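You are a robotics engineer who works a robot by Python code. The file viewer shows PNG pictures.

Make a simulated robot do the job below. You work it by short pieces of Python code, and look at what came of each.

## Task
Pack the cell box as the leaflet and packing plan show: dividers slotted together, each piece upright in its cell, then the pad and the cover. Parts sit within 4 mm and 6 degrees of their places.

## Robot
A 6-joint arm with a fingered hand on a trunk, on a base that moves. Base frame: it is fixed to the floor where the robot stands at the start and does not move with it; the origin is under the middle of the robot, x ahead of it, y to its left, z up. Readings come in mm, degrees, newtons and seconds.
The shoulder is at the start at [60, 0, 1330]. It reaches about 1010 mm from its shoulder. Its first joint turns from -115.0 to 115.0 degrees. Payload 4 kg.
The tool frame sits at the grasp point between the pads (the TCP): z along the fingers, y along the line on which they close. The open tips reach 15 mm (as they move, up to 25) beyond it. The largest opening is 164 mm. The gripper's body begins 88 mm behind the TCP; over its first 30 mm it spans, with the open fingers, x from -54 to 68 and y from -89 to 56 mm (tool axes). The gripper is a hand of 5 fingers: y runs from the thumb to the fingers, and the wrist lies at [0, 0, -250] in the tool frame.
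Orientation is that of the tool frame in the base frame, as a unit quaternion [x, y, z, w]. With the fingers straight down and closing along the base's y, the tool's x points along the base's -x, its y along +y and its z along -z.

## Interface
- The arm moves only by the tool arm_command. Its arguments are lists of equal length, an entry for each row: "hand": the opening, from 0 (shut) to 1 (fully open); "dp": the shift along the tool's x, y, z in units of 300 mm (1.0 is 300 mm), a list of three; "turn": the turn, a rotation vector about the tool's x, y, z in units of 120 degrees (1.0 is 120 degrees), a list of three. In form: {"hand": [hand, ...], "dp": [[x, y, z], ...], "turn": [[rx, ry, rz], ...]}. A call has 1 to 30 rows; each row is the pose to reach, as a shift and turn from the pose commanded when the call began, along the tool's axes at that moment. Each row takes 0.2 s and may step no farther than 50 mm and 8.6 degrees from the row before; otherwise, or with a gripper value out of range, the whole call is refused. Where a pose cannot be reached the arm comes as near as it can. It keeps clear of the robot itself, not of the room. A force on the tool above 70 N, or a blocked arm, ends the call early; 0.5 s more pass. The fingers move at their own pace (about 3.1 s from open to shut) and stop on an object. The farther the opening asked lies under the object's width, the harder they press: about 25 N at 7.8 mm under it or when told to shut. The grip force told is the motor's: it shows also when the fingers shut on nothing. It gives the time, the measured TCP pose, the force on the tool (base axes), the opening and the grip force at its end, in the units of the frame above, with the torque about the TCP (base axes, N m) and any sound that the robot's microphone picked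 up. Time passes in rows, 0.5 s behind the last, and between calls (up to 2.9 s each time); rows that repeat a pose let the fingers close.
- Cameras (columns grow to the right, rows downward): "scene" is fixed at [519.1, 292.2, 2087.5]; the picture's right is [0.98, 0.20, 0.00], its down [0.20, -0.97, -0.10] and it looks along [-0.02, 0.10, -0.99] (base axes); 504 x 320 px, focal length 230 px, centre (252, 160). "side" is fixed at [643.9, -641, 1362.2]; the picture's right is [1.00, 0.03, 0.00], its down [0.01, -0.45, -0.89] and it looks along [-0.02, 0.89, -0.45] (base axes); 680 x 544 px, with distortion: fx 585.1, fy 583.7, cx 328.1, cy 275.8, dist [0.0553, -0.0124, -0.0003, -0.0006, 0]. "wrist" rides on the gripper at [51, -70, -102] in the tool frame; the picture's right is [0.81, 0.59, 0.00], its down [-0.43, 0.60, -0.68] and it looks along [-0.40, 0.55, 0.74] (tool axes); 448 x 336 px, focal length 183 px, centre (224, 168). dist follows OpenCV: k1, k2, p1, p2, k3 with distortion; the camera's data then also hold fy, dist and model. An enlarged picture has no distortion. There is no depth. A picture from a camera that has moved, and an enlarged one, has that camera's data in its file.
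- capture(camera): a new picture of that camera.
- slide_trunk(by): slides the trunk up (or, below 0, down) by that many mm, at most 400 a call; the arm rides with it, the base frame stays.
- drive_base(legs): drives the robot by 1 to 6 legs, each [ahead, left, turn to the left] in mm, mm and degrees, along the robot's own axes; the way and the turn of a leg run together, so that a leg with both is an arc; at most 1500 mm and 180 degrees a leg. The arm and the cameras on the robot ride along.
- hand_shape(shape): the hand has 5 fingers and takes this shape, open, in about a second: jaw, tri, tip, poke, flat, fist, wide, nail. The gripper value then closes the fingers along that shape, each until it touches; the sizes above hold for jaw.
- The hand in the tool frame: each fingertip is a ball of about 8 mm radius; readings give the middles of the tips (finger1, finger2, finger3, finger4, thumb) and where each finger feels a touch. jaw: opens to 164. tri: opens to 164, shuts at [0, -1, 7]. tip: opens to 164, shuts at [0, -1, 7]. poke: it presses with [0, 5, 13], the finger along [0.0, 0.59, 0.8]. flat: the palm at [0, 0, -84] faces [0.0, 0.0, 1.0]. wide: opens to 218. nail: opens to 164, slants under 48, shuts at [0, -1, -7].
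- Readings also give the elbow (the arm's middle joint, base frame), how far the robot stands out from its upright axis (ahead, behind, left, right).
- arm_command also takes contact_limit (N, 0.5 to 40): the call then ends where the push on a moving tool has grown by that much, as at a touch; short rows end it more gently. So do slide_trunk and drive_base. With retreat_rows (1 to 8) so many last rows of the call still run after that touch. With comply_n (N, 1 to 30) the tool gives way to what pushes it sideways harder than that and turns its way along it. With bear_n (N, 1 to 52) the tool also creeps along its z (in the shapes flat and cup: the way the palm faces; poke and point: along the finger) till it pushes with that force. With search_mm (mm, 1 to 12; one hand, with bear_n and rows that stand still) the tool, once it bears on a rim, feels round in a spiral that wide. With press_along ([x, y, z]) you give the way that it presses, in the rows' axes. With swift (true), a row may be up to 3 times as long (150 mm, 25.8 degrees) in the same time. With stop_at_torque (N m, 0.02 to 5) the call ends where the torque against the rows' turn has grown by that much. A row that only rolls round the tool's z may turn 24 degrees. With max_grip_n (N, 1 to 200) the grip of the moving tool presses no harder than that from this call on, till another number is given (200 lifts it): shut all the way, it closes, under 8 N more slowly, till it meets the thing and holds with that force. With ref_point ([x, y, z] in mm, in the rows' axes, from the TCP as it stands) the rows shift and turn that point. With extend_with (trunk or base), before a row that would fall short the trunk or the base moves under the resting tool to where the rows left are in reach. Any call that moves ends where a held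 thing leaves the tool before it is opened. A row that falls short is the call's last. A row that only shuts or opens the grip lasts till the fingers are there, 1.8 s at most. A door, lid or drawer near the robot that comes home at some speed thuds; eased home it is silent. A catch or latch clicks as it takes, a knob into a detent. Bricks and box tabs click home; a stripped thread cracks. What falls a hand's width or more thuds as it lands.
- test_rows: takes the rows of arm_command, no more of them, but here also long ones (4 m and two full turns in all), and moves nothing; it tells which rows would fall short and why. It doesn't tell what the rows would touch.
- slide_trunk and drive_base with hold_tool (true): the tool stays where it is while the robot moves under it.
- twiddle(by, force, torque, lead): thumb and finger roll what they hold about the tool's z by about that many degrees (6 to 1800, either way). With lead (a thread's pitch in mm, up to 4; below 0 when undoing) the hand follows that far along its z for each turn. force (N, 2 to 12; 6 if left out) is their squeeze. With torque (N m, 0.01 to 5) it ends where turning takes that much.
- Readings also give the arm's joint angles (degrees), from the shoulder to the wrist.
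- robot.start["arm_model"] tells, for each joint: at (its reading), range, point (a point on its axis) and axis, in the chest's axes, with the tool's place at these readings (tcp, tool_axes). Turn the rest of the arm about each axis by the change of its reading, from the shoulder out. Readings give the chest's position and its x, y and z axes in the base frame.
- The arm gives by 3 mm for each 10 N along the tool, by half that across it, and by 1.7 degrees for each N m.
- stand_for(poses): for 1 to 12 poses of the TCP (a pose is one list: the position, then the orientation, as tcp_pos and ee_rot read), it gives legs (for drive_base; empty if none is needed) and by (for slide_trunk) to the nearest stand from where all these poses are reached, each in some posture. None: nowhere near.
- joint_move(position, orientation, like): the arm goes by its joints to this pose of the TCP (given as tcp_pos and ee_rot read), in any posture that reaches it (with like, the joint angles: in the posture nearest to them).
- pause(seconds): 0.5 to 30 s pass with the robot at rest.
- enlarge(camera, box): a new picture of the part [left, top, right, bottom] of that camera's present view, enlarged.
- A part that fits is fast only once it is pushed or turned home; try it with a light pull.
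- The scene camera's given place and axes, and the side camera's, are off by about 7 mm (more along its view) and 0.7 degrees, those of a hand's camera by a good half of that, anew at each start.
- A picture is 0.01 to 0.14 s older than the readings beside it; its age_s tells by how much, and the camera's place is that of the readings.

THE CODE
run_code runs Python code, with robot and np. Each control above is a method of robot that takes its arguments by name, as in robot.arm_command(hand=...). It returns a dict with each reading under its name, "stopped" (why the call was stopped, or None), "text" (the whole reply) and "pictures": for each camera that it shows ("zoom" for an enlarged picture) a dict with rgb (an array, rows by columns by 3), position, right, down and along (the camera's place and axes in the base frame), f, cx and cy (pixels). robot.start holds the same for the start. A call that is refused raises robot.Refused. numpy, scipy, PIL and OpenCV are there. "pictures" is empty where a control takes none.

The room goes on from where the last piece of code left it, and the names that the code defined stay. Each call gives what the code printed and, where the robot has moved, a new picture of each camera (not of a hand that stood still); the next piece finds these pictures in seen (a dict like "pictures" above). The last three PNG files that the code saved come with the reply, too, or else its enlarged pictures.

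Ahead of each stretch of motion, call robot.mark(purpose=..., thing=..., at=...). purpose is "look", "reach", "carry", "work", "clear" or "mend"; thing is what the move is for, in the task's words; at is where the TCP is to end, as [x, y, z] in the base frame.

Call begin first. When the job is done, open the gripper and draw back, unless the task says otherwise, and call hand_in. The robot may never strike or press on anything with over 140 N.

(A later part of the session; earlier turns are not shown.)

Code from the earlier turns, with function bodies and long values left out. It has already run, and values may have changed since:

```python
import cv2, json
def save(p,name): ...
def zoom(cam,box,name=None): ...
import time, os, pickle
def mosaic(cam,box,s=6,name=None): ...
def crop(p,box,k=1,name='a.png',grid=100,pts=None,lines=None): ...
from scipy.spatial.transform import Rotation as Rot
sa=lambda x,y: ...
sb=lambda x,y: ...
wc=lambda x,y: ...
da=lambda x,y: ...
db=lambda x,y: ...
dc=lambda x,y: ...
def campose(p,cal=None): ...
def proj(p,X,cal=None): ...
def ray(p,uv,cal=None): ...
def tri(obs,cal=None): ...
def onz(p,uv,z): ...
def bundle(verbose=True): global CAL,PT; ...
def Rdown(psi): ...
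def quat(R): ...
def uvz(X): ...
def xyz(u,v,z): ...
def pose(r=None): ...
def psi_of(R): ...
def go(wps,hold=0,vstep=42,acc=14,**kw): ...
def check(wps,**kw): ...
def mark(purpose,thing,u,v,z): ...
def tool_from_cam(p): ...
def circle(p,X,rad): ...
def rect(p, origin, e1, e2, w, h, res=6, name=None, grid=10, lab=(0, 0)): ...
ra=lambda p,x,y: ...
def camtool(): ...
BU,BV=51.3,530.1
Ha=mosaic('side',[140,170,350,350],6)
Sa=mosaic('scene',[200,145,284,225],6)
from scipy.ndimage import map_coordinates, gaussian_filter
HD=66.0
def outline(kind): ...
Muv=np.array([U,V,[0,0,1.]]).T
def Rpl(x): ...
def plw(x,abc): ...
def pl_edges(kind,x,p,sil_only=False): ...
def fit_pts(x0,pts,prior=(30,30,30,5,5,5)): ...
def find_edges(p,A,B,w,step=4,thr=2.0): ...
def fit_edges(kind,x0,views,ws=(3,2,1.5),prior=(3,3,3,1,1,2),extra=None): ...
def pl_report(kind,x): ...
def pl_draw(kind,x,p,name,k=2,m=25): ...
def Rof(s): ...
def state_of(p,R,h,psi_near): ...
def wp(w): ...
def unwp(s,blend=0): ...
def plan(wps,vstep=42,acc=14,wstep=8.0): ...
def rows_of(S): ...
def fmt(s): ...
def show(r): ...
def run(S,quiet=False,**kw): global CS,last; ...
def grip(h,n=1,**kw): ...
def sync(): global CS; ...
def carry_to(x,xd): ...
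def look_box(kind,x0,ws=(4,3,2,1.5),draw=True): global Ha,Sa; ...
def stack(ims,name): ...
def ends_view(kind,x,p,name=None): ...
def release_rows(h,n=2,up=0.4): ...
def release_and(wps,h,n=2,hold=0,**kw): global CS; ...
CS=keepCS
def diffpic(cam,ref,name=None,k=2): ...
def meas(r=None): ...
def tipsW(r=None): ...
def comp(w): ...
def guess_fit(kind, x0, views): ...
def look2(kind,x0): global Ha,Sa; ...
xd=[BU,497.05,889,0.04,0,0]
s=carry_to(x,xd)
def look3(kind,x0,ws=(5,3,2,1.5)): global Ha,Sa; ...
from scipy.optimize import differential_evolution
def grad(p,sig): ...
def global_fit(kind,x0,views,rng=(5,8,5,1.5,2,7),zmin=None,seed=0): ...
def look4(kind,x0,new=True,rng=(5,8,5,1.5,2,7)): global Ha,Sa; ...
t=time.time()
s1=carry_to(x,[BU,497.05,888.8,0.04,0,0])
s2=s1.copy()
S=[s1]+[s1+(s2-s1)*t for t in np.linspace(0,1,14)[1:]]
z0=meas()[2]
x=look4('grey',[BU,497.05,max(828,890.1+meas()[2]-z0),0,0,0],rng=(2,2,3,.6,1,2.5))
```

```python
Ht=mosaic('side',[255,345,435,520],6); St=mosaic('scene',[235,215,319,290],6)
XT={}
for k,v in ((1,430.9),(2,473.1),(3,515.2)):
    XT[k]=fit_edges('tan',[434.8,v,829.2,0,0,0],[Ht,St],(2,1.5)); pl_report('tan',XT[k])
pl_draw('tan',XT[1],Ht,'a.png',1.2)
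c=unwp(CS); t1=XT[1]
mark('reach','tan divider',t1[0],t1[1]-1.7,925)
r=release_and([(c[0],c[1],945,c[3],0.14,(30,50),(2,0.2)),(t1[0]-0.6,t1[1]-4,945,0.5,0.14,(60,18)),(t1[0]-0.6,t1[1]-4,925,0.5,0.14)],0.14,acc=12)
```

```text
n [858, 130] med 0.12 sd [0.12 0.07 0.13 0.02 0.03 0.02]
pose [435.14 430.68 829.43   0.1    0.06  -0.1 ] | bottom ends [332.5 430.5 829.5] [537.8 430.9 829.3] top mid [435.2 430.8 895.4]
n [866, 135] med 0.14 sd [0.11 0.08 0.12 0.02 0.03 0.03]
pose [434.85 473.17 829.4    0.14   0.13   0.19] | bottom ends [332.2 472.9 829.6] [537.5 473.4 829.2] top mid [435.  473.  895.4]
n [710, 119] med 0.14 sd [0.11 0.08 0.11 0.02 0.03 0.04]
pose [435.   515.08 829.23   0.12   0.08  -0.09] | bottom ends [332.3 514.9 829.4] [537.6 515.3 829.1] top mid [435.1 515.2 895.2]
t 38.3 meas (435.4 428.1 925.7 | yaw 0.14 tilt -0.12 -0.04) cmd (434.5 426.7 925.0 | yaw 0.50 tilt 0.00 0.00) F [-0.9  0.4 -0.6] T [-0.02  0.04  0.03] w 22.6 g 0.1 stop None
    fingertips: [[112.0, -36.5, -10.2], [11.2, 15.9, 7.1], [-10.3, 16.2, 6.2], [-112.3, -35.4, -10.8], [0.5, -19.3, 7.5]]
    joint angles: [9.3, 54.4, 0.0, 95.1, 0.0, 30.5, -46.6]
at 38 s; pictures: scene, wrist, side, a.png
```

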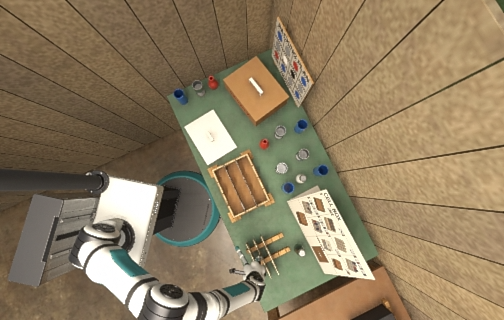

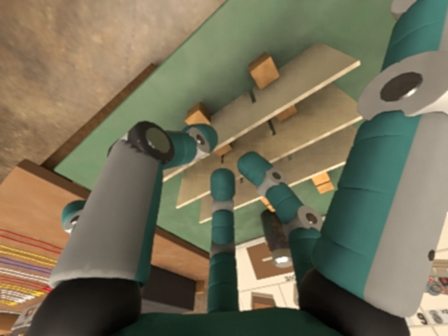

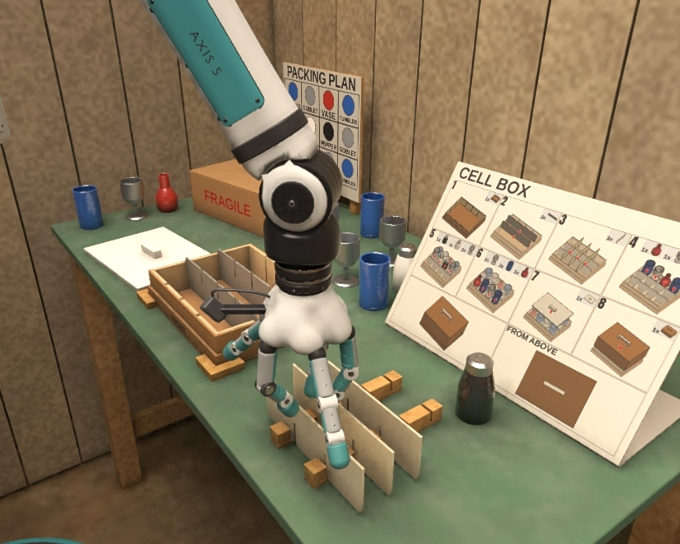

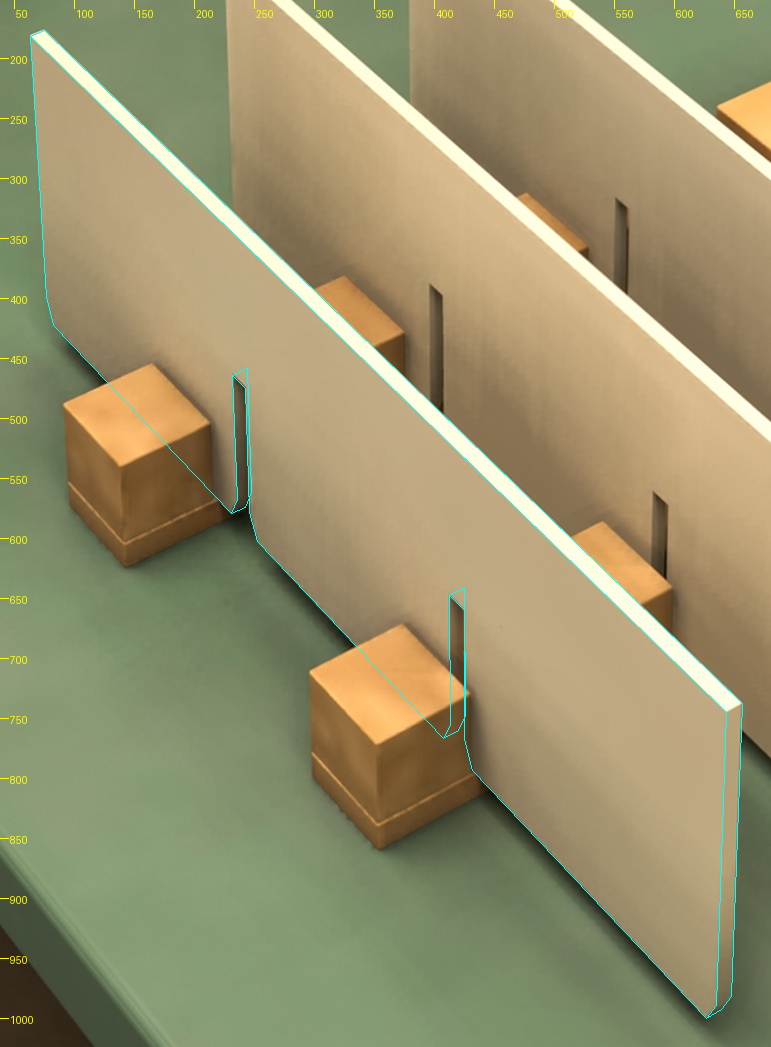

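```python
mark('reach','tan divider',t1[0],t1[1]-1.5,893.5)
r=go([comp((t1[0]-0.3,t1[1]-1.5,895,0.1,0.14))],vstep=25,acc=10)
r=grip(0.004,1,max_grip_n=12)
Hg=mosaic('side',[255,345,435,520],6); Sg=mosaic('scene',[235,215,319,290],6)
x=fit_edges('tan',t1,[Hg,Sg],(5,3,2,1.5)); pl_report('tan',x); pl_draw('tan',x,Hg,'a.png',1.2,m=60)
```

```text
t 39.4 meas (432.0 429.5 893.4 | yaw 0.16 tilt -0.03 -0.10) cmd (434.0 427.8 894.3 | yaw 0.46 tilt 0.12 0.04) F [ 0.7 -0.9 -0.5] T [-0.03  0.02  0.  ] w 22.6 g 0.0 stop None
    fingertips: [[112.0, -36.5, -10.2], [11.2, 15.9, 7.1], [-10.3, 16.2, 6.2], [-112.3, -35.4, -10.8], [0.5, -19.3, 7.5]]
    joint angles: [9.1, 58.7, 0.0, 92.8, 0.0, 28.3, -46.3]
t 40.7 meas (432.9 429.1 892.2 | yaw 0.15 tilt -0.01 -0.01) cmd (434.0 427.8 894.3 | yaw 0.46 tilt 0.12 0.04) F [0.1 0.4 0.2] T [-0.01  0.03 -0.04] w 0.0 g 11.8 stop None
    mean force: [0.3, 0.07, 0.23]
    fingertips: [[109.3, -36.2, -9.2], [5.7, 7.1, 7.5], [-6.4, 6.6, 7.4], [-112.3, -35.9, -9.8], [-0.2, -6.9, 5.7]]
    touch: [-, [3.4, 4.6, 7.7], [-4.3, 4.1, 7.5], -, [0.0, -2.6, 6.7]]
    joint angles: [9.1, 58.8, 0.0, 92.8, 0.0, 28.3, -46.3]
n [401, 74] med 0.18 sd [0.23 0.13 0.23 0.04 0.07 0.03]
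pose [434.5  431.44 829.06   0.18   0.17   0.56] | bottom ends [331.9 431.1 829.4] [537.2 431.8 828.8] top mid [434.7 430.8 895.1]
at 41 s; pictures: scene, wrist, side, a.png
```

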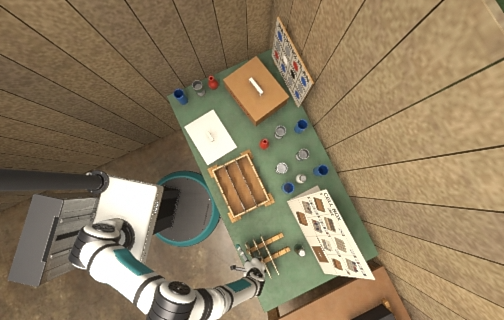

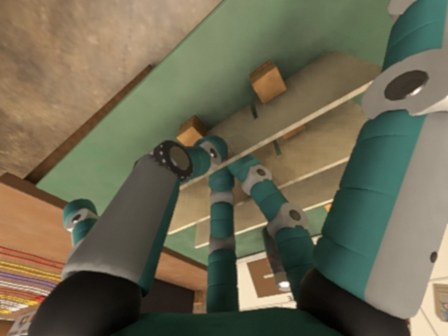

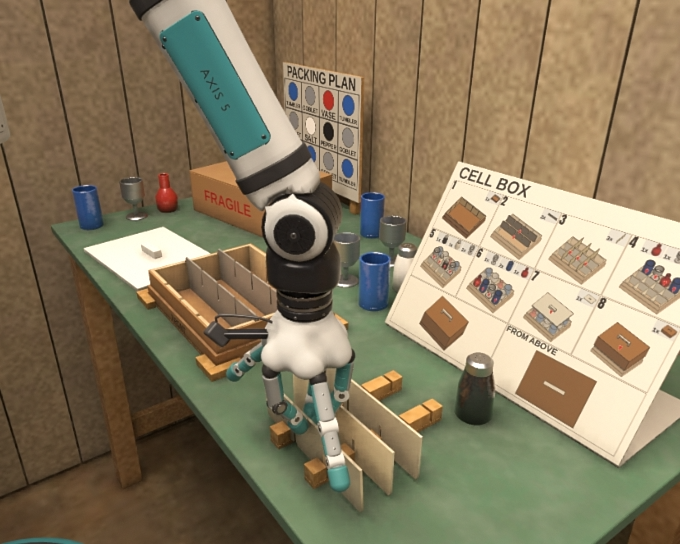

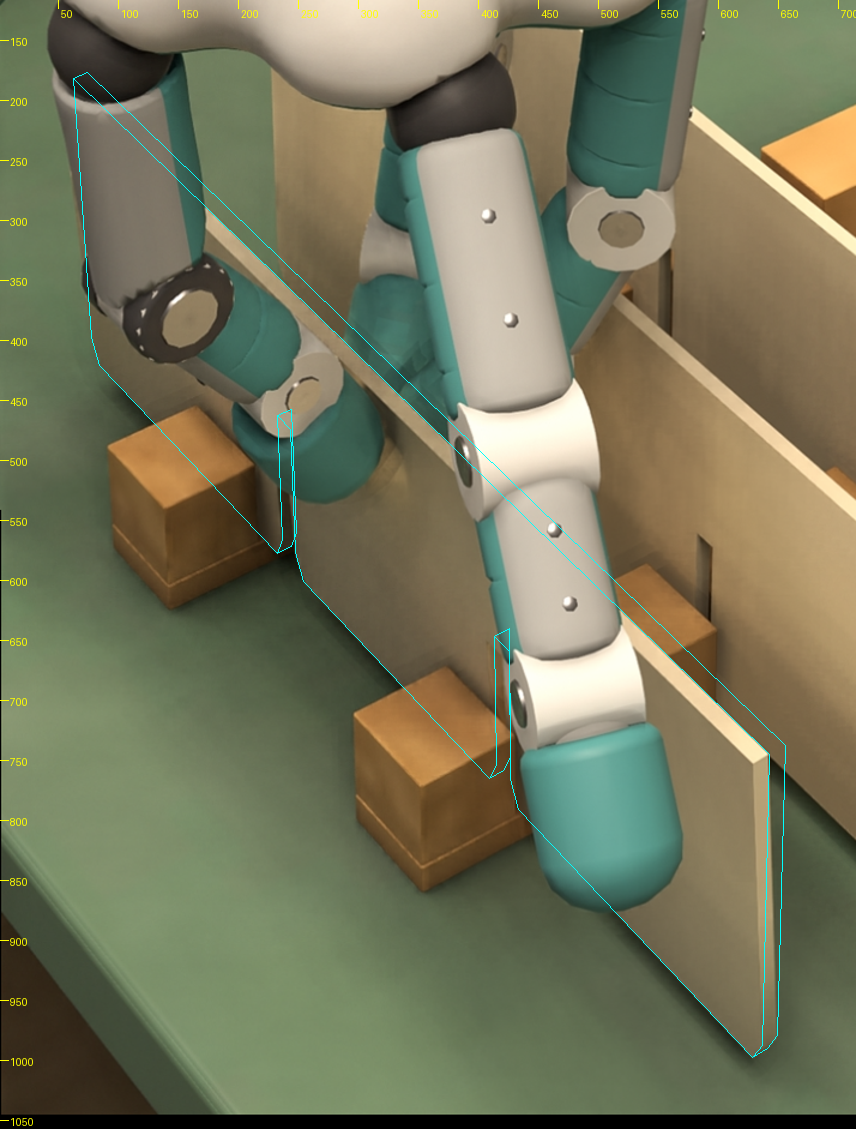

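```python
c=unwp(CS)
mark('carry','tan divider',-15.1,531.5,964)
r=go([(c[0],c[1],982,c[3],0.004,(35,45)),(-15.5,528,982,-89.6,0.004,(60,16)),(-15.5,528,966,-89.6,0.004)],acc=10,hold=1)
m=uvz(meas()[:3])
x=look4('tan',[m[0],m[1]-1.6,m[2]-63,-90,0,0],rng=(5,5,5,2.5,3,10))
```

```text
t 45.0 meas (-17.6 530.3 964.4 | yaw -89.65 tilt -0.19 0.11) cmd (-15.5 528.0 966.0 | yaw -89.60 tilt 0.00 0.00) F [-0.2 -0.8  0.4] T [ 0.01 -0.01  0.01] w 0.9 g 12.1 stop None
    fingertips: [[88.9, -29.0, 5.0], [6.2, 7.7, 8.2], [-6.4, 6.6, 7.4], [-96.4, -30.5, 1.9], [0.2, -5.6, 5.2]]
    touch: [-, [4.4, 5.5, 6.9], [-3.8, 4.6, 6.8], -, [0.4, -1.3, 5.8]]
    joint angles: [-43.1, 43.3, 0.0, 110.4, 0.4, 26.3, 95.5]
scores [-1776, -1776, -1776]
n [687, 65] med 0.18 sd [0.25 0.12 0.12 0.06 0.03 0.07]
pose [-18.8  525.91 904.95 -89.93  -0.89  -5.4 ] | bottom ends [-18.9 628.5 903.3] [-18.7 423.3 906.5] top mid [-12.6 526.9 970.6]
at 45 s; pictures: scene, wrist, side, a.png, b.png
```

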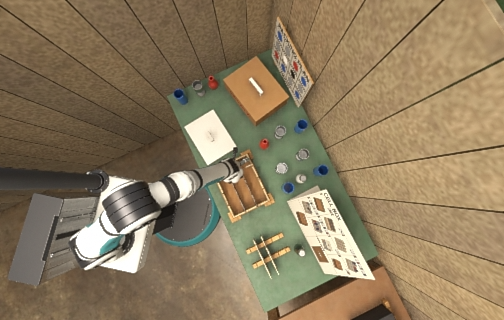

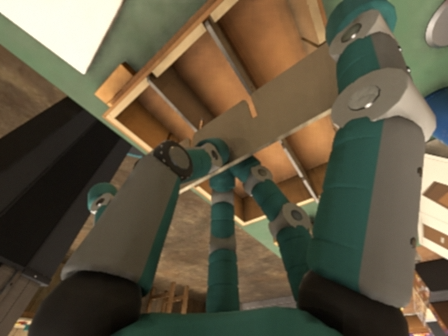

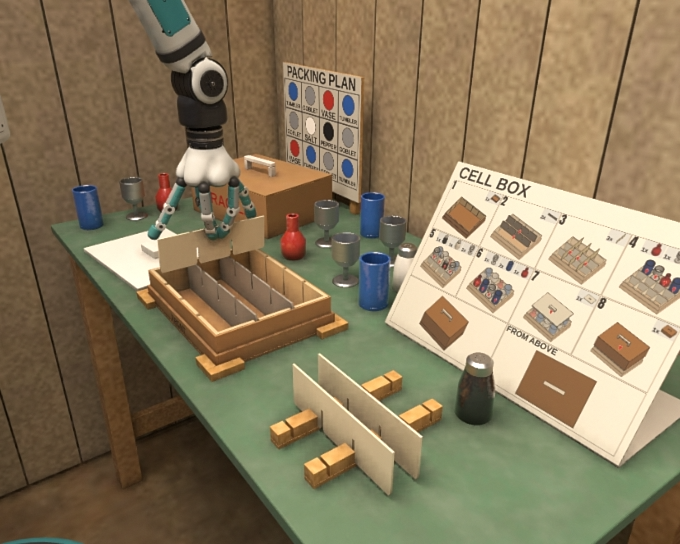

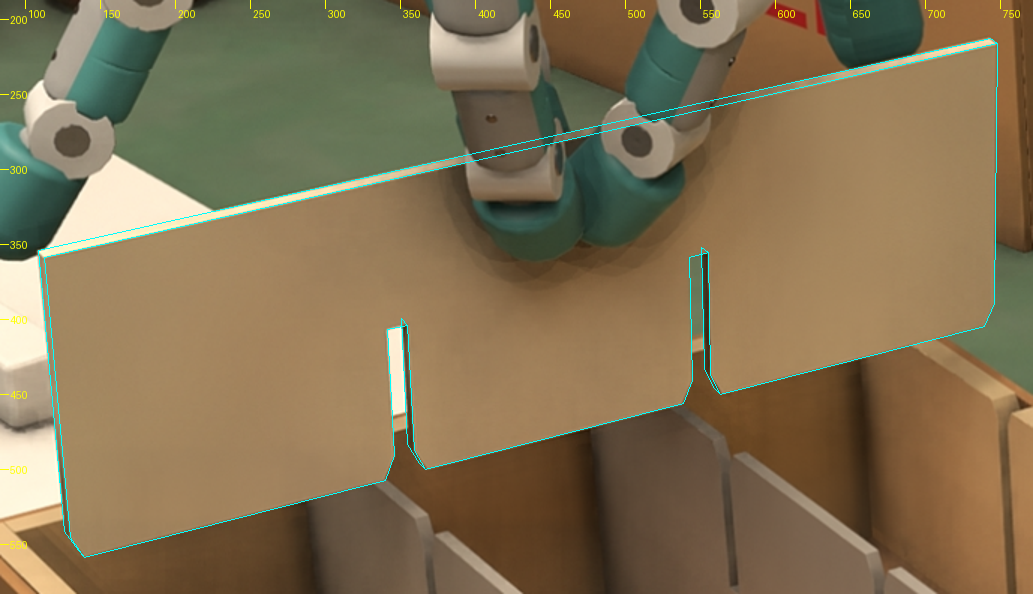

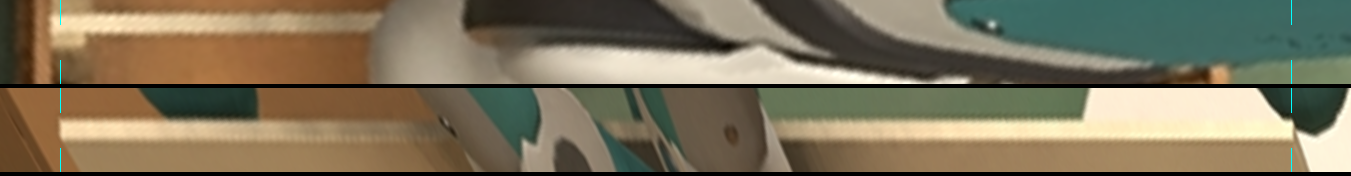

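```python
def pl_draw(kind,x,p,name,k=2,m=25):
    E=pl_edges(kind,x,p); Ls=[proj(p,plw(x,e)) for e in E]; a=np.concatenate(Ls); Hh,Ww=p['rgb'].shape[:2]
    lo=np.maximum(a.min(0)-m,0); hi=np.minimum(a.max(0)+m,[Ww,Hh])
    crop(p,[*lo,*hi],k,name,lines=Ls,grid=50)
def look5(kind,x0,new=True,rng=(5,5,5,2.5,3,10)):
    global Ha,Sa,Wa
    if new: Ha=mosaic('side',[140,180,350,350],6); Sa=mosaic('scene',[200,145,284,225],6)
    Wa=mosaic('wrist',[120,20,344,230],4)
    x=global_fit(kind,x0,[Ha,Sa,Wa],rng); x=fit_edges(kind,x,[Ha,Sa,Wa],(2.5,1.5)); pl_report(kind,x)
    pl_draw(kind,x,Ha,'a.png',1.2); stack([ends_view(kind,x,Sa),ends_view(kind,x,Ha)],'b.png'); pl_draw(kind,x,Wa,'c.png',1.2); return x
x=look5('tan',x+np.array([-3,1.5,-1.5,0,0,0]),new=False,rng=(3,3,3,1.5,1.5,3))
```

```text
scores [-2710, -2710, -2710]
n [672, 61, 542] med 0.27 sd [0.03 0.04 0.02 0.02 0.02 0.03]
pose [-22.47 527.56 903.24 -90.09  -0.85  -5.3 ] | bottom ends [-22.3 630.2 901.7] [-22.6 424.9 904.8] top mid [-16.4 528.5 969. ]
at 45 s; pictures: a.png, b.png, c.png
```

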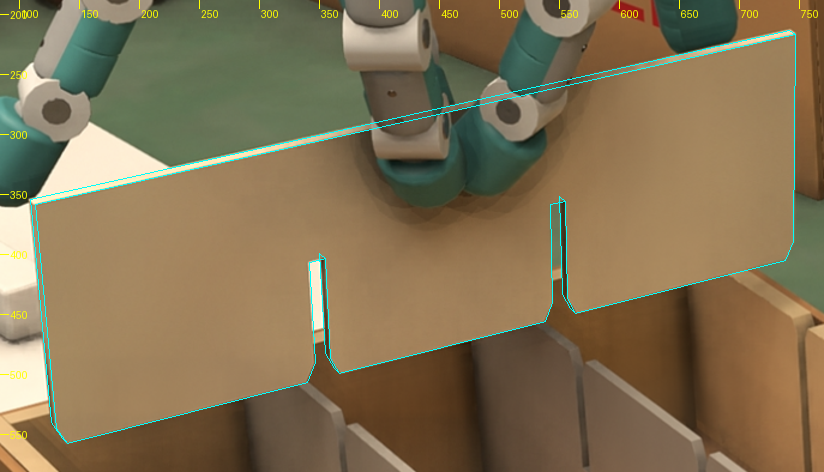

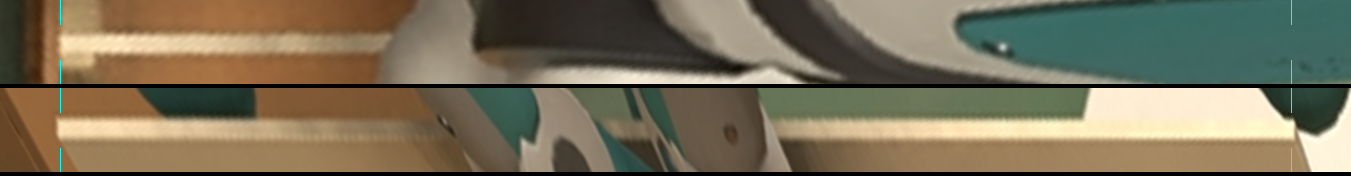

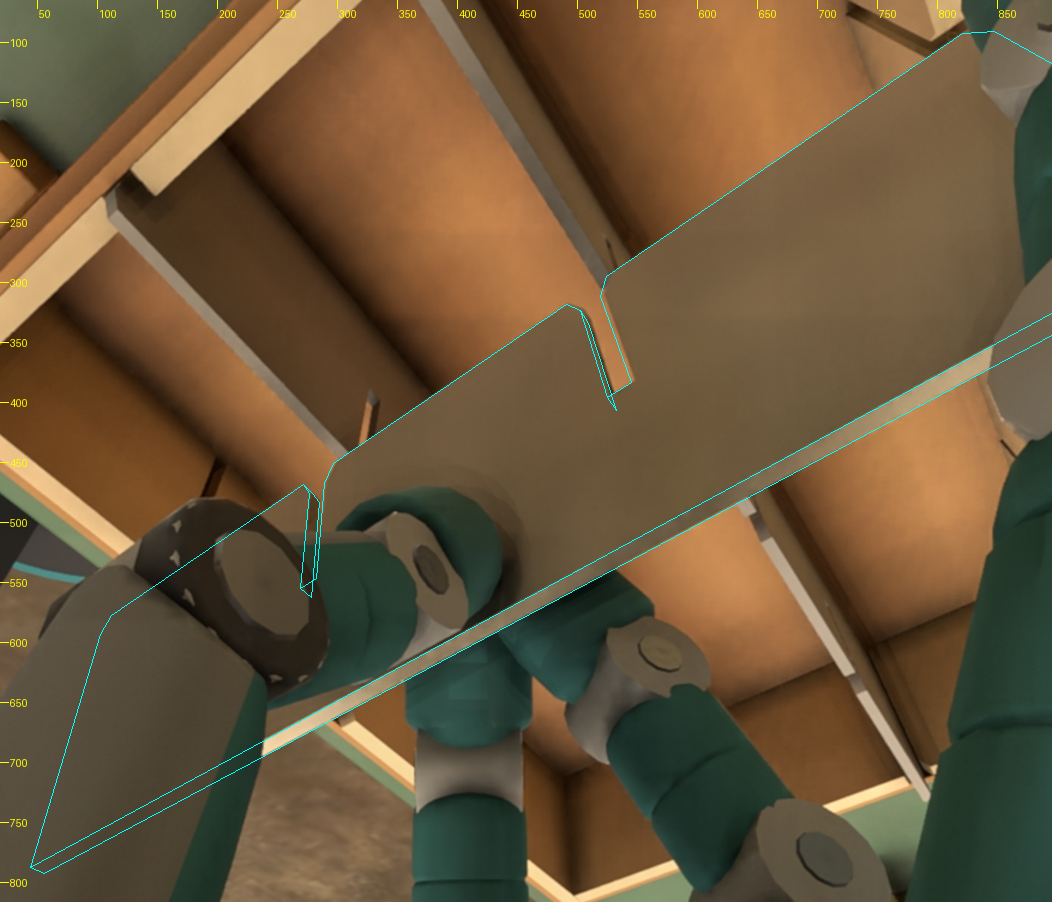

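```python
s1=carry_to(x,[-14.8,530.1,899,-90,0,0]); print(fmt(s1))
mark('carry','tan divider',*(uvz(s1[:3])-[0,0,63]))
S1=plan([unwp(s1)],vstep=20,acc=6); s2=s1.copy(); s2[:3]+=xyz(0,-0.3,-62.5)
S=list(S1)+[s1+(s2-s1)*t for t in np.linspace(0,1,15)[1:]]
r=run(S,contact_limit=3.5)
m=uvz(meas()[:3])
x=look5('tan',[-14.8,530.1,m[2]-61.3,-90,0,0],rng=(2.5,2.5,3,1,2,3))
```

```text
(-13.5 529.6 962.0 | yaw -89.47 tilt 0.85 -5.30)
t 48.9 meas (-14.6 533.1 898.5 | yaw -89.79 tilt 0.78 -5.37) cmd (-13.5 529.3 899.5 | yaw -89.47 tilt 0.85 -5.30) F [0.5 0.3 0.2] T [ 0.02 -0.05 -0.02] w 0.9 g 12.0 stop None
    fingertips: [[88.9, -29.0, 5.0], [5.5, 7.3, 7.9], [-6.4, 6.6, 7.4], [-97.9, -32.1, 1.6], [0.2, -5.6, 5.2]]
    touch: [-, [3.6, 4.1, 6.8], [-3.6, 3.4, 7.5], -, [-0.4, -1.4, 6.2]]
    joint angles: [-45.8, 52.9, 0.0, 106.3, -14.8, 21.3, 112.2]
scores [-2216, -2216, -2216]
n [450, 81, 515] med 0.18 sd [0.03 0.04 0.02 0.02 0.02 0.03]
pose [-14.79 529.09 837.6  -90.1   -0.16   0.05] | bottom ends [-14.6 631.7 837.3] [-15.  426.4 837.9] top mid [-14.9 529.3 903.6]
at 49 s; pictures: scene, wrist, side, a.png, b.png, c.png
```

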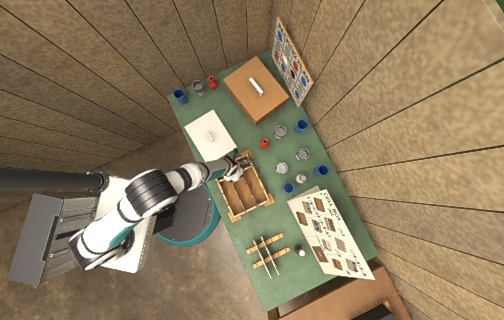

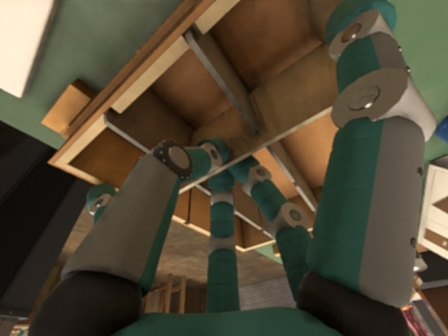

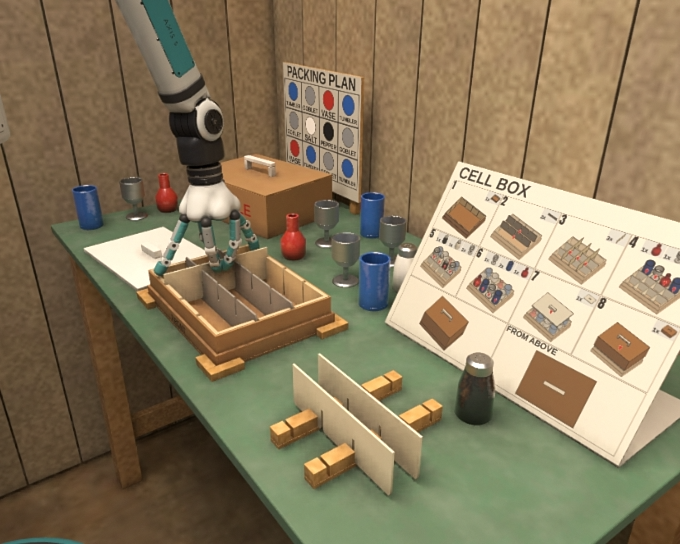

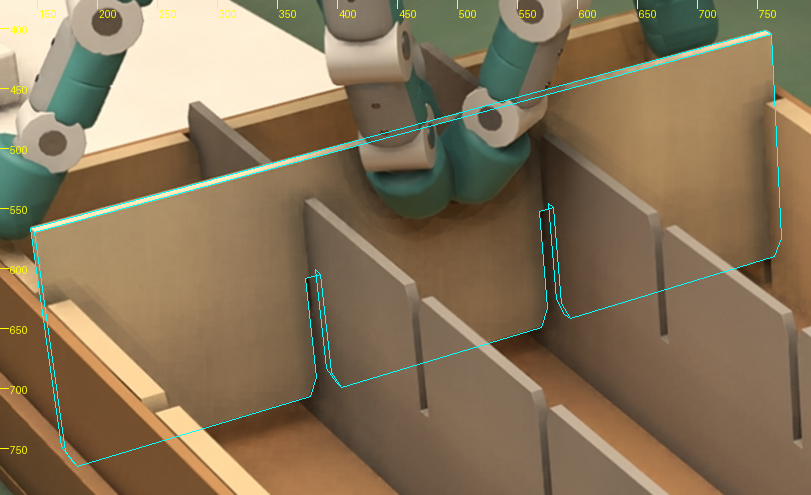

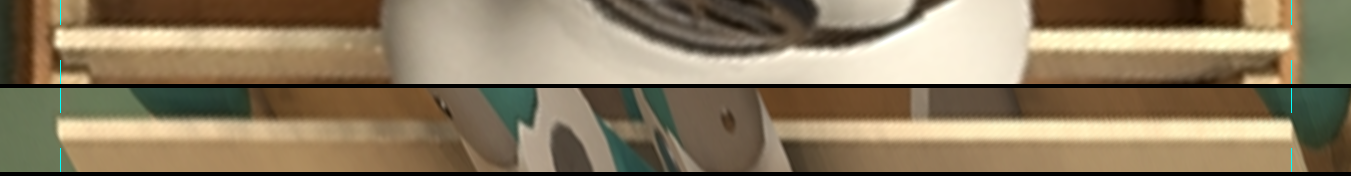

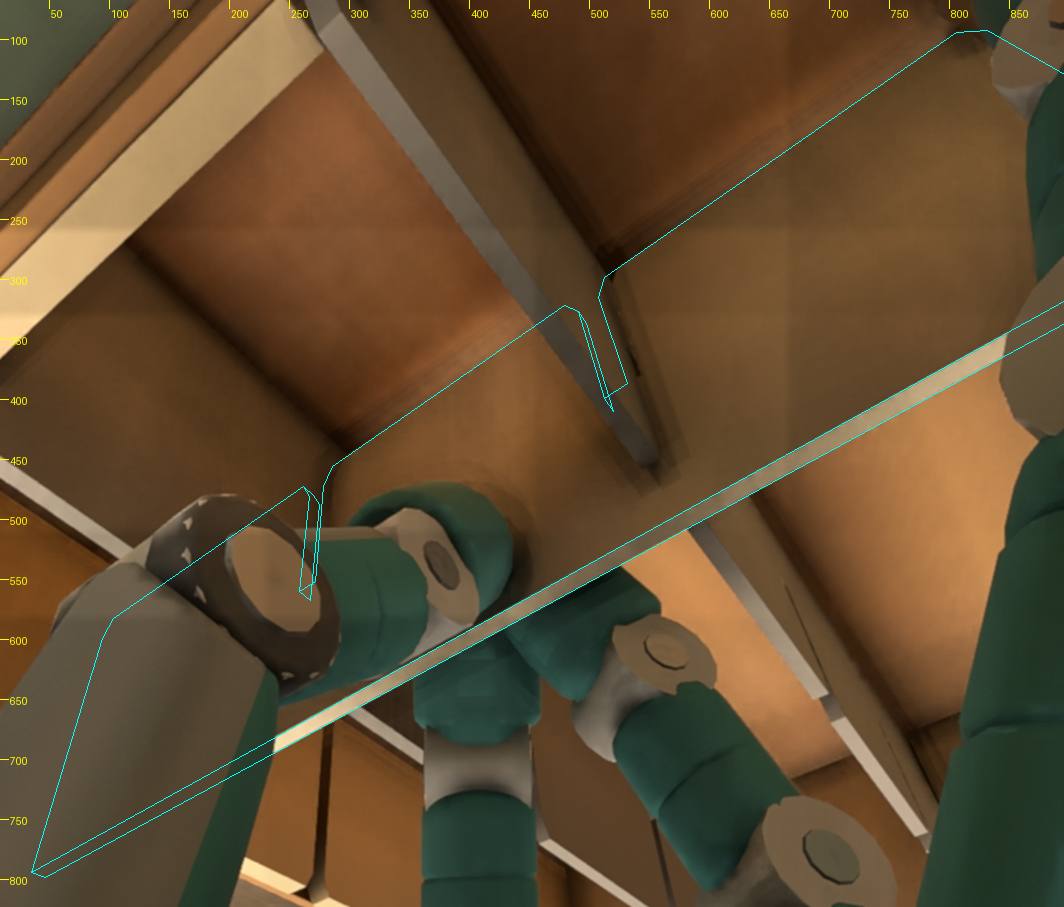

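```python
c=unwp(CS); t2=XT[2]
mark('reach','second tan divider',t2[0],t2[1]-1.0,925)
r=release_and([(c[0],c[1],950,c[3],0.14,(25,50),(0.3,-2)),(t2[0],t2[1]-2.5,945,0.5,0.14,(60,18)),(t2[0],t2[1]-2.5,925,0.5,0.14)],0.14,acc=12)
def look_in(kind,x0):
    global Ha,Sa
    Ha=mosaic('side',[140,225,350,350],6); Sa=mosaic('scene',[200,145,284,225],6)
    x=fit_edges(kind,x0,[Ha,Sa],(2.5,1.5)); pl_report(kind,x)
    crop(Ha,[0,0,1260,750],1,'a.png',lines=[proj(Ha,plw(x,e)) for e in pl_edges(kind,x,Ha) if min(e[0][2],e[1][2])>60]); return x
x=look_in('tan',[-14.8,530,828,-90,0,0])
```

```text
t 54.1 meas (432.5 472.4 923.8 | yaw 0.43 tilt -0.27 0.24) cmd (434.9 470.7 925.0 | yaw 0.50 tilt 0.00 0.00) F [ 0.7 -0.2  0.3] T [-0.    0.01  0.  ] w 21.8 g 0.0 stop None
    fingertips: [[113.9, -36.9, -11.3], [11.7, 15.9, 6.8], [-11.4, 14.8, 6.8], [-109.2, -34.4, -6.5], [-0.9, -18.8, 7.0]]
    joint angles: [6.0, 57.7, 0.0, 87.8, 0.1, 34.7, -43.6]
n [465, 119] med 0.17 sd [0.17 0.08 0.07 0.08 0.05 0.16]
pose [-15.1  529.75 827.81 -89.97  -0.07   0.02] | bottom ends [-15.2 632.4 827.7] [-15.1 427.1 827.9] top mid [-15.1 529.8 893.8]
at 54 s; pictures: scene, wrist, side, a.png
```

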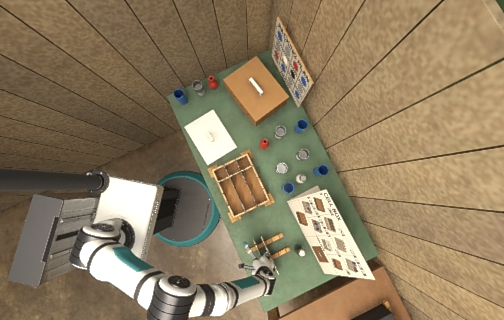

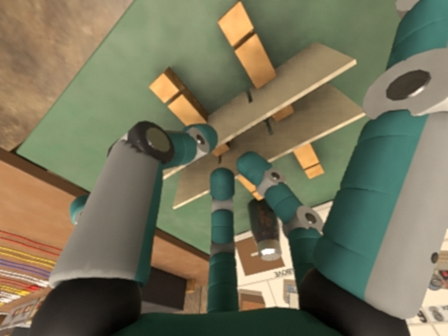

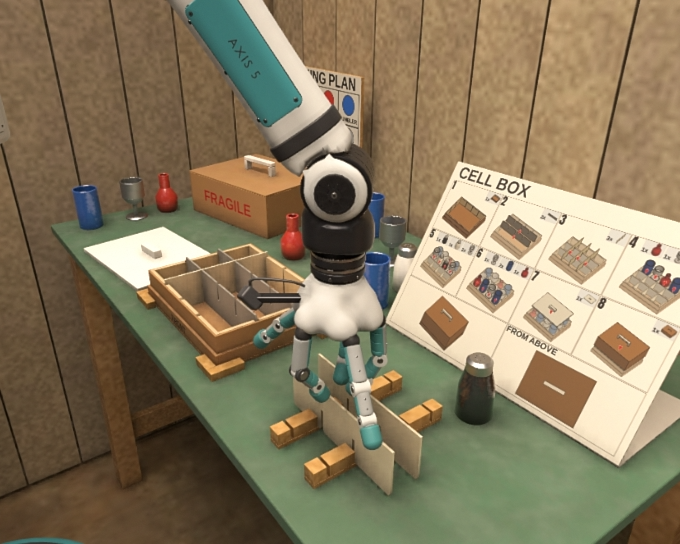

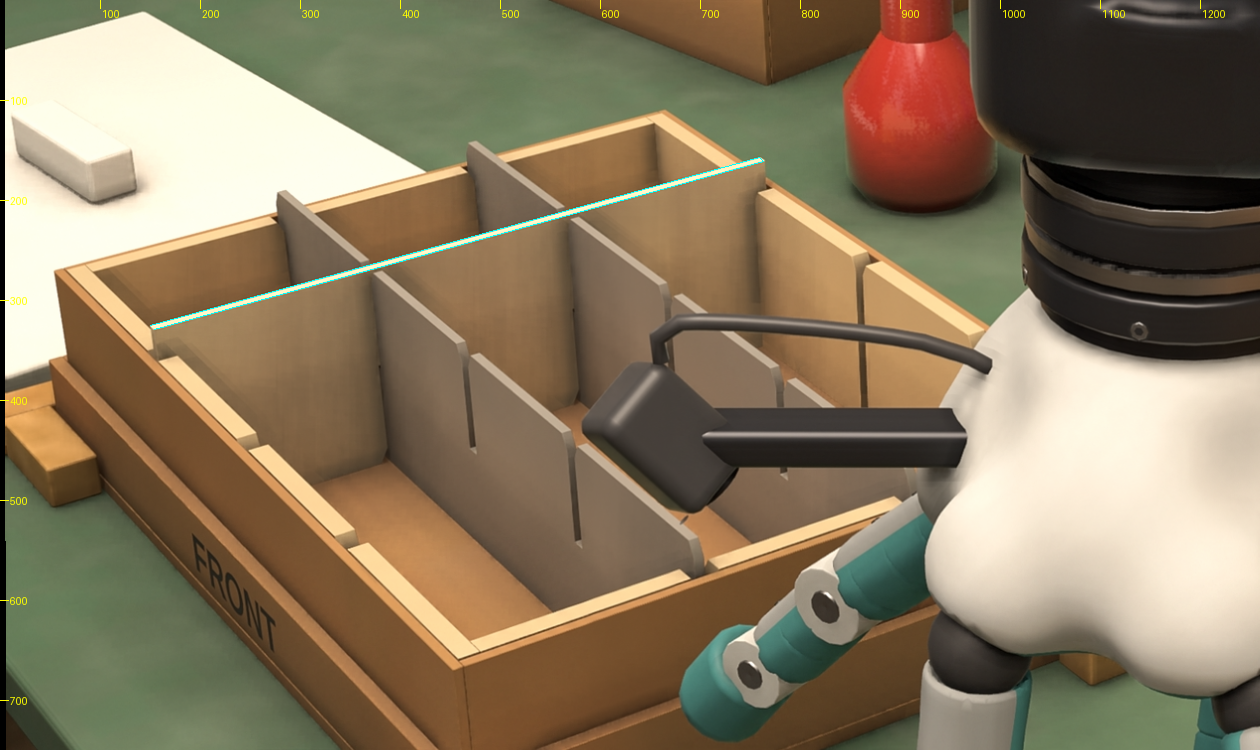

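```python
mark('reach','second tan divider',t2[0],t2[1]-1.0,893)
r=go([comp((t2[0]+0.5,t2[1]-1.2,894.5,0.1,0.14))],vstep=25,acc=10)
r=grip(0.004,1,max_grip_n=12)
tl=[l for l in r['text'].split('\n') if l.startswith('touch')]
if tl and r['grasp_force']>8:
    c=unwp(CS); rel=t2[:3]-uvz(meas()[:3]); print(rel)
    mark('carry','second tan divider',51.3,531.5,964)
    r=go([(c[0],c[1],982,c[3],0.004,(35,45)),(52.5,528,982,-89.6,0.004,(60,16),(0.6,-5)),(52.5,528,966,-89.6,0.004,0,(0.6,-5))],acc=10,hold=1)
    m=uvz(meas()[:3])
    x=look5('tan',[m[0],m[1]-2,m[2]-61,-90,0,0],rng=(5,5,5,2.5,3,8))
```

```text
t 55.2 meas (437.1 470.9 895.6 | yaw -0.26 tilt 0.49 -0.20) cmd (437.7 470.2 895.7 | yaw 0.17 tilt 0.27 -0.24) F [-0.   0.1 -0.1] T [ 0.   -0.01  0.01] w 21.8 g 0.0 stop None
    fingertips: [[113.9, -36.9, -11.3], [11.7, 15.9, 6.8], [-11.4, 14.8, 6.8], [-109.2, -34.4, -6.5], [-0.9, -18.8, 7.0]]
    joint angles: [6.5, 61.4, 0.0, 86.0, 0.5, 32.1, -43.8]
t 56.9 meas (436.7 471.1 896.0 | yaw -0.24 tilt 0.53 -0.23) cmd (437.7 470.2 895.7 | yaw 0.17 tilt 0.27 -0.24) F [ 0.8  0.  -0.4] T [ 0.02 -0.01 -0.04] w 0.0 g 12.0 stop None
    mean force: [0.12, 0.33, 0.24]
    fingertips: [[104.9, -33.9, -4.2], [7.1, 6.8, 7.1], [-5.0, 6.7, 7.5], [-102.7, -33.0, -3.0], [-0.3, -6.6, 5.5]]
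    touch: [-, [3.3, 4.2, 8.1], [-3.4, 3.0, 7.8], -, [0.6, -2.0, 6.0]]
    joint angles: [6.4, 61.4, 0.0, 86.1, 0.5, 32.0, -43.8]
[ -1.82078716   2.08481374 -66.56282819]
t 61.2 meas (50.9 530.7 964.1 | yaw -89.64 tilt 0.33 -4.90) cmd (52.5 528.0 966.0 | yaw -89.60 tilt 0.60 -5.00) F [-0.9 -0.6 -0.3] T [-0.02  0.01 -0.02] w 0.0 g 11.6 stop None
    fingertips: [[89.3, -28.6, 5.3], [7.1, 6.8, 7.1], [-5.2, 7.1, 7.1], [-88.5, -28.7, 5.1], [-0.3, -6.6, 5.5]]
    touch: [-, [3.6, 3.6, 6.4], [-2.4, 3.2, 6.9], -, [-0.8, -0.3, 6.1]]
    joint angles: [-37.8, 43.0, 0.0, 111.4, -11.4, 25.5, 100.8]
scores [-2429, -2428, -2428]
n [546, 85, 419] med 0.17 sd [0.02 0.04 0.02 0.02 0.02 0.03]
pose [ 52.81 536.1  901.02 -90.98   3.67   1.98] | bottom ends [ 54.6 638.5 907.6] [ 51.1 433.7 894.5] top mid [ 50.5 531.9 966.8]
at 61 s; pictures: scene, wrist, side, a.png, b.png, c.png
```

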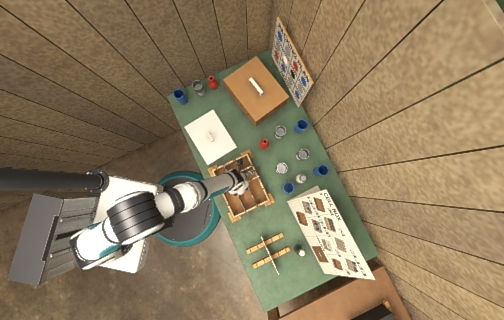

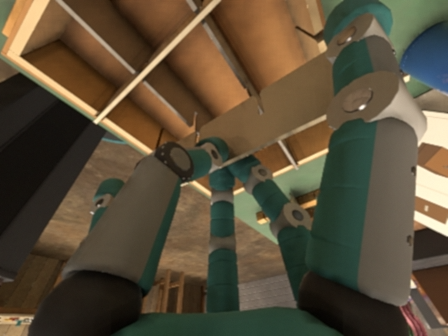

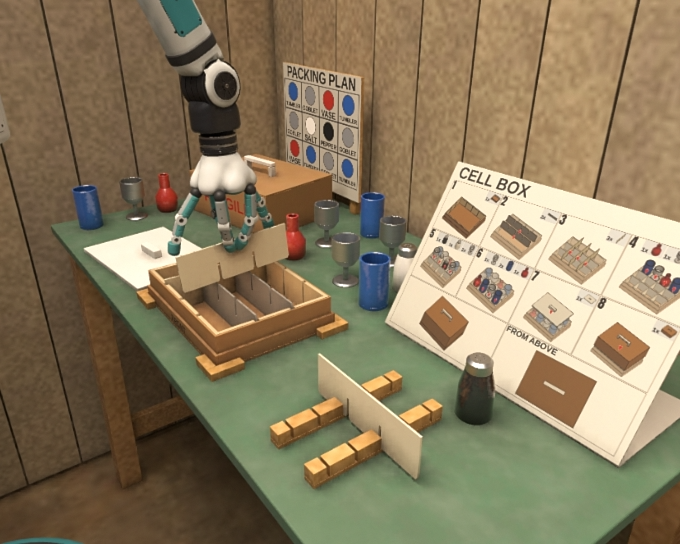

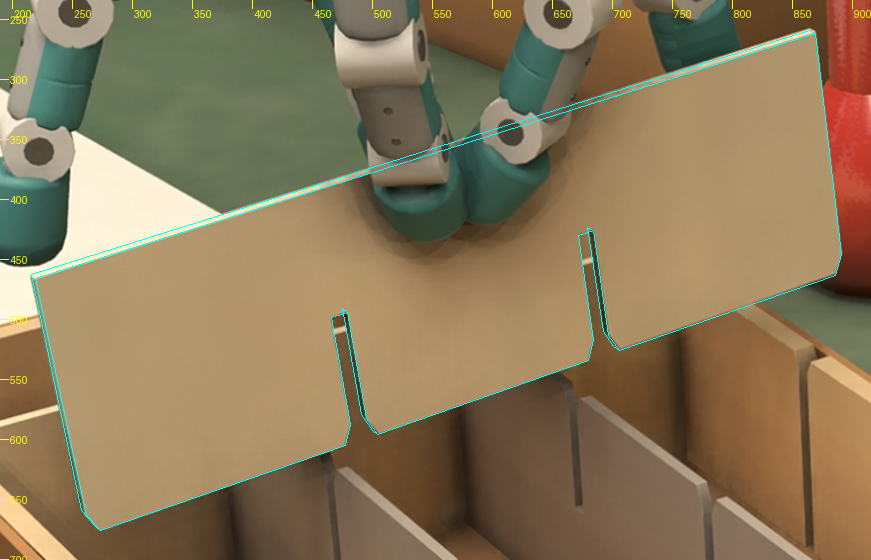

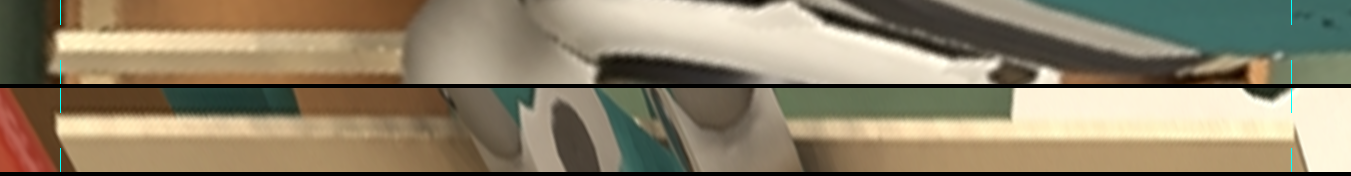

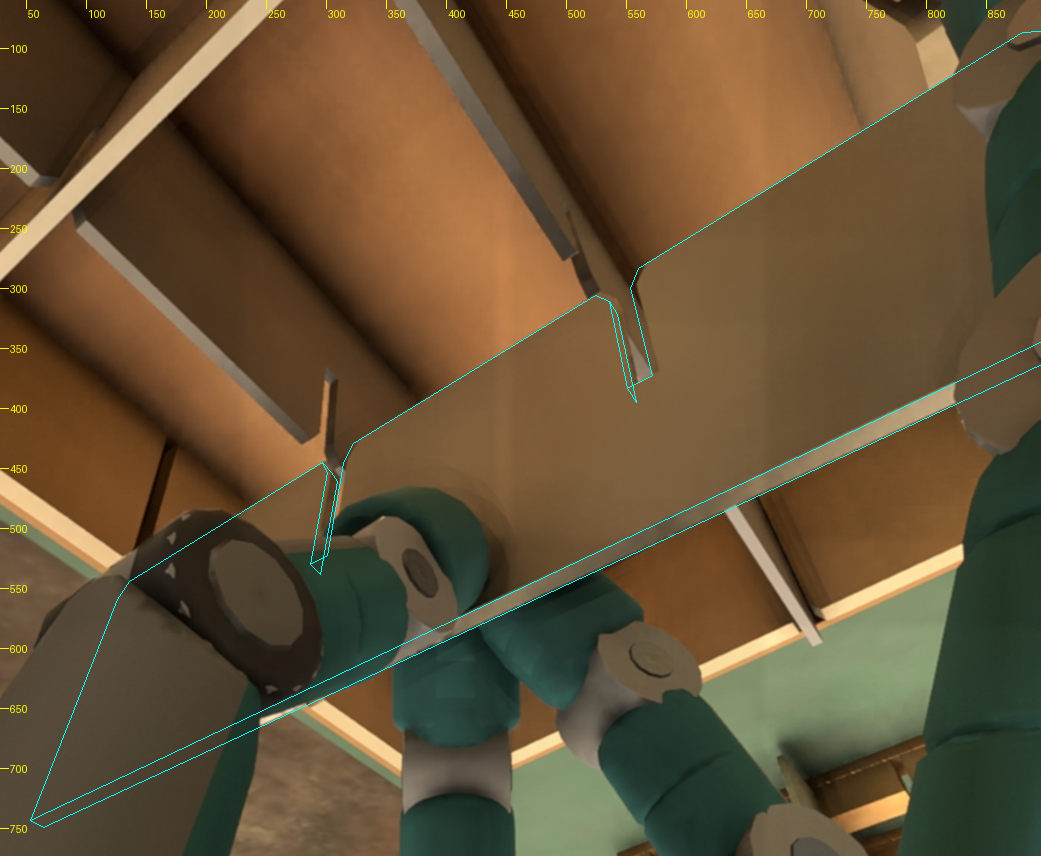

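```python
s1=carry_to(x,[51.4,530.0,899,-90,0,0]); print(fmt(s1))
mark('carry','second tan divider',*(uvz(s1[:3])-[0,0,62]))
r=go([unwp(s1)],vstep=20,acc=6)
x=look5('tan',[51.4,530.0,899,-90,0,0],rng=(3,3,3,1.5,2,3))
def ok_in(x,u): return abs(x[0]-u)<2.5 and abs(x[1]-530)<2.5 and abs(x[3]+90)<1 and abs(x[4])<1.2 and abs(x[5])<2
def slide_in(x,u,zb):
    s1=carry_to(x,[u,530.0,x[2]-1,-90,0,0]); s2=s1.copy(); s2[:3]+=xyz(0,-0.3,zb-(x[2]-1))
    return run([s1]+[s1+(s2-s1)*t for t in np.linspace(0,1,14)[1:]],contact_limit=3.5)
if ok_in(x,51.4):
    z0=meas()[2]; r=slide_in(x,51.4,836.5)
    x=look5('tan',[51.4,530,x[2]+meas()[2]-z0,-90,0,0],rng=(2.5,2.5,3,1,2,3))
```

```text
(53.4 525.9 964.2 | yaw -88.41 tilt -2.97 -3.01)
t 62.2 meas (52.0 529.6 962.7 | yaw -88.64 tilt -3.13 -3.15) cmd (53.4 525.9 964.2 | yaw -88.41 tilt -2.97 -3.01) F [-0.2  0.   0.2] T [-0.   -0.05  0.01] w 0.0 g 11.8 stop None
    fingertips: [[89.3, -28.6, 5.3], [6.1, 6.7, 7.1], [-6.6, 6.2, 8.1], [-88.5, -28.7, 5.1], [-0.3, -6.6, 5.5]]
    touch: [-, [4.2, 3.6, 7.6], [-3.8, 2.8, 7.3], -, [0.3, -1.4, 5.5]]
    joint angles: [-36.7, 44.4, 0.0, 108.6, -6.1, 30.1, 93.7]
scores [-2584, -2585, -2585]
n [712, 49, 455] med 0.19 sd [0.02 0.03 0.02 0.02 0.02 0.03]
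pose [ 52.04 530.34 899.15 -91.38   0.31   0.49] | bottom ends [ 54.5 633.  899.7] [ 49.6 427.7 898.6] top mid [ 51.5 530.  965.2]
at 62 s; pictures: scene, wrist, side, a.png, b.png, c.png
```

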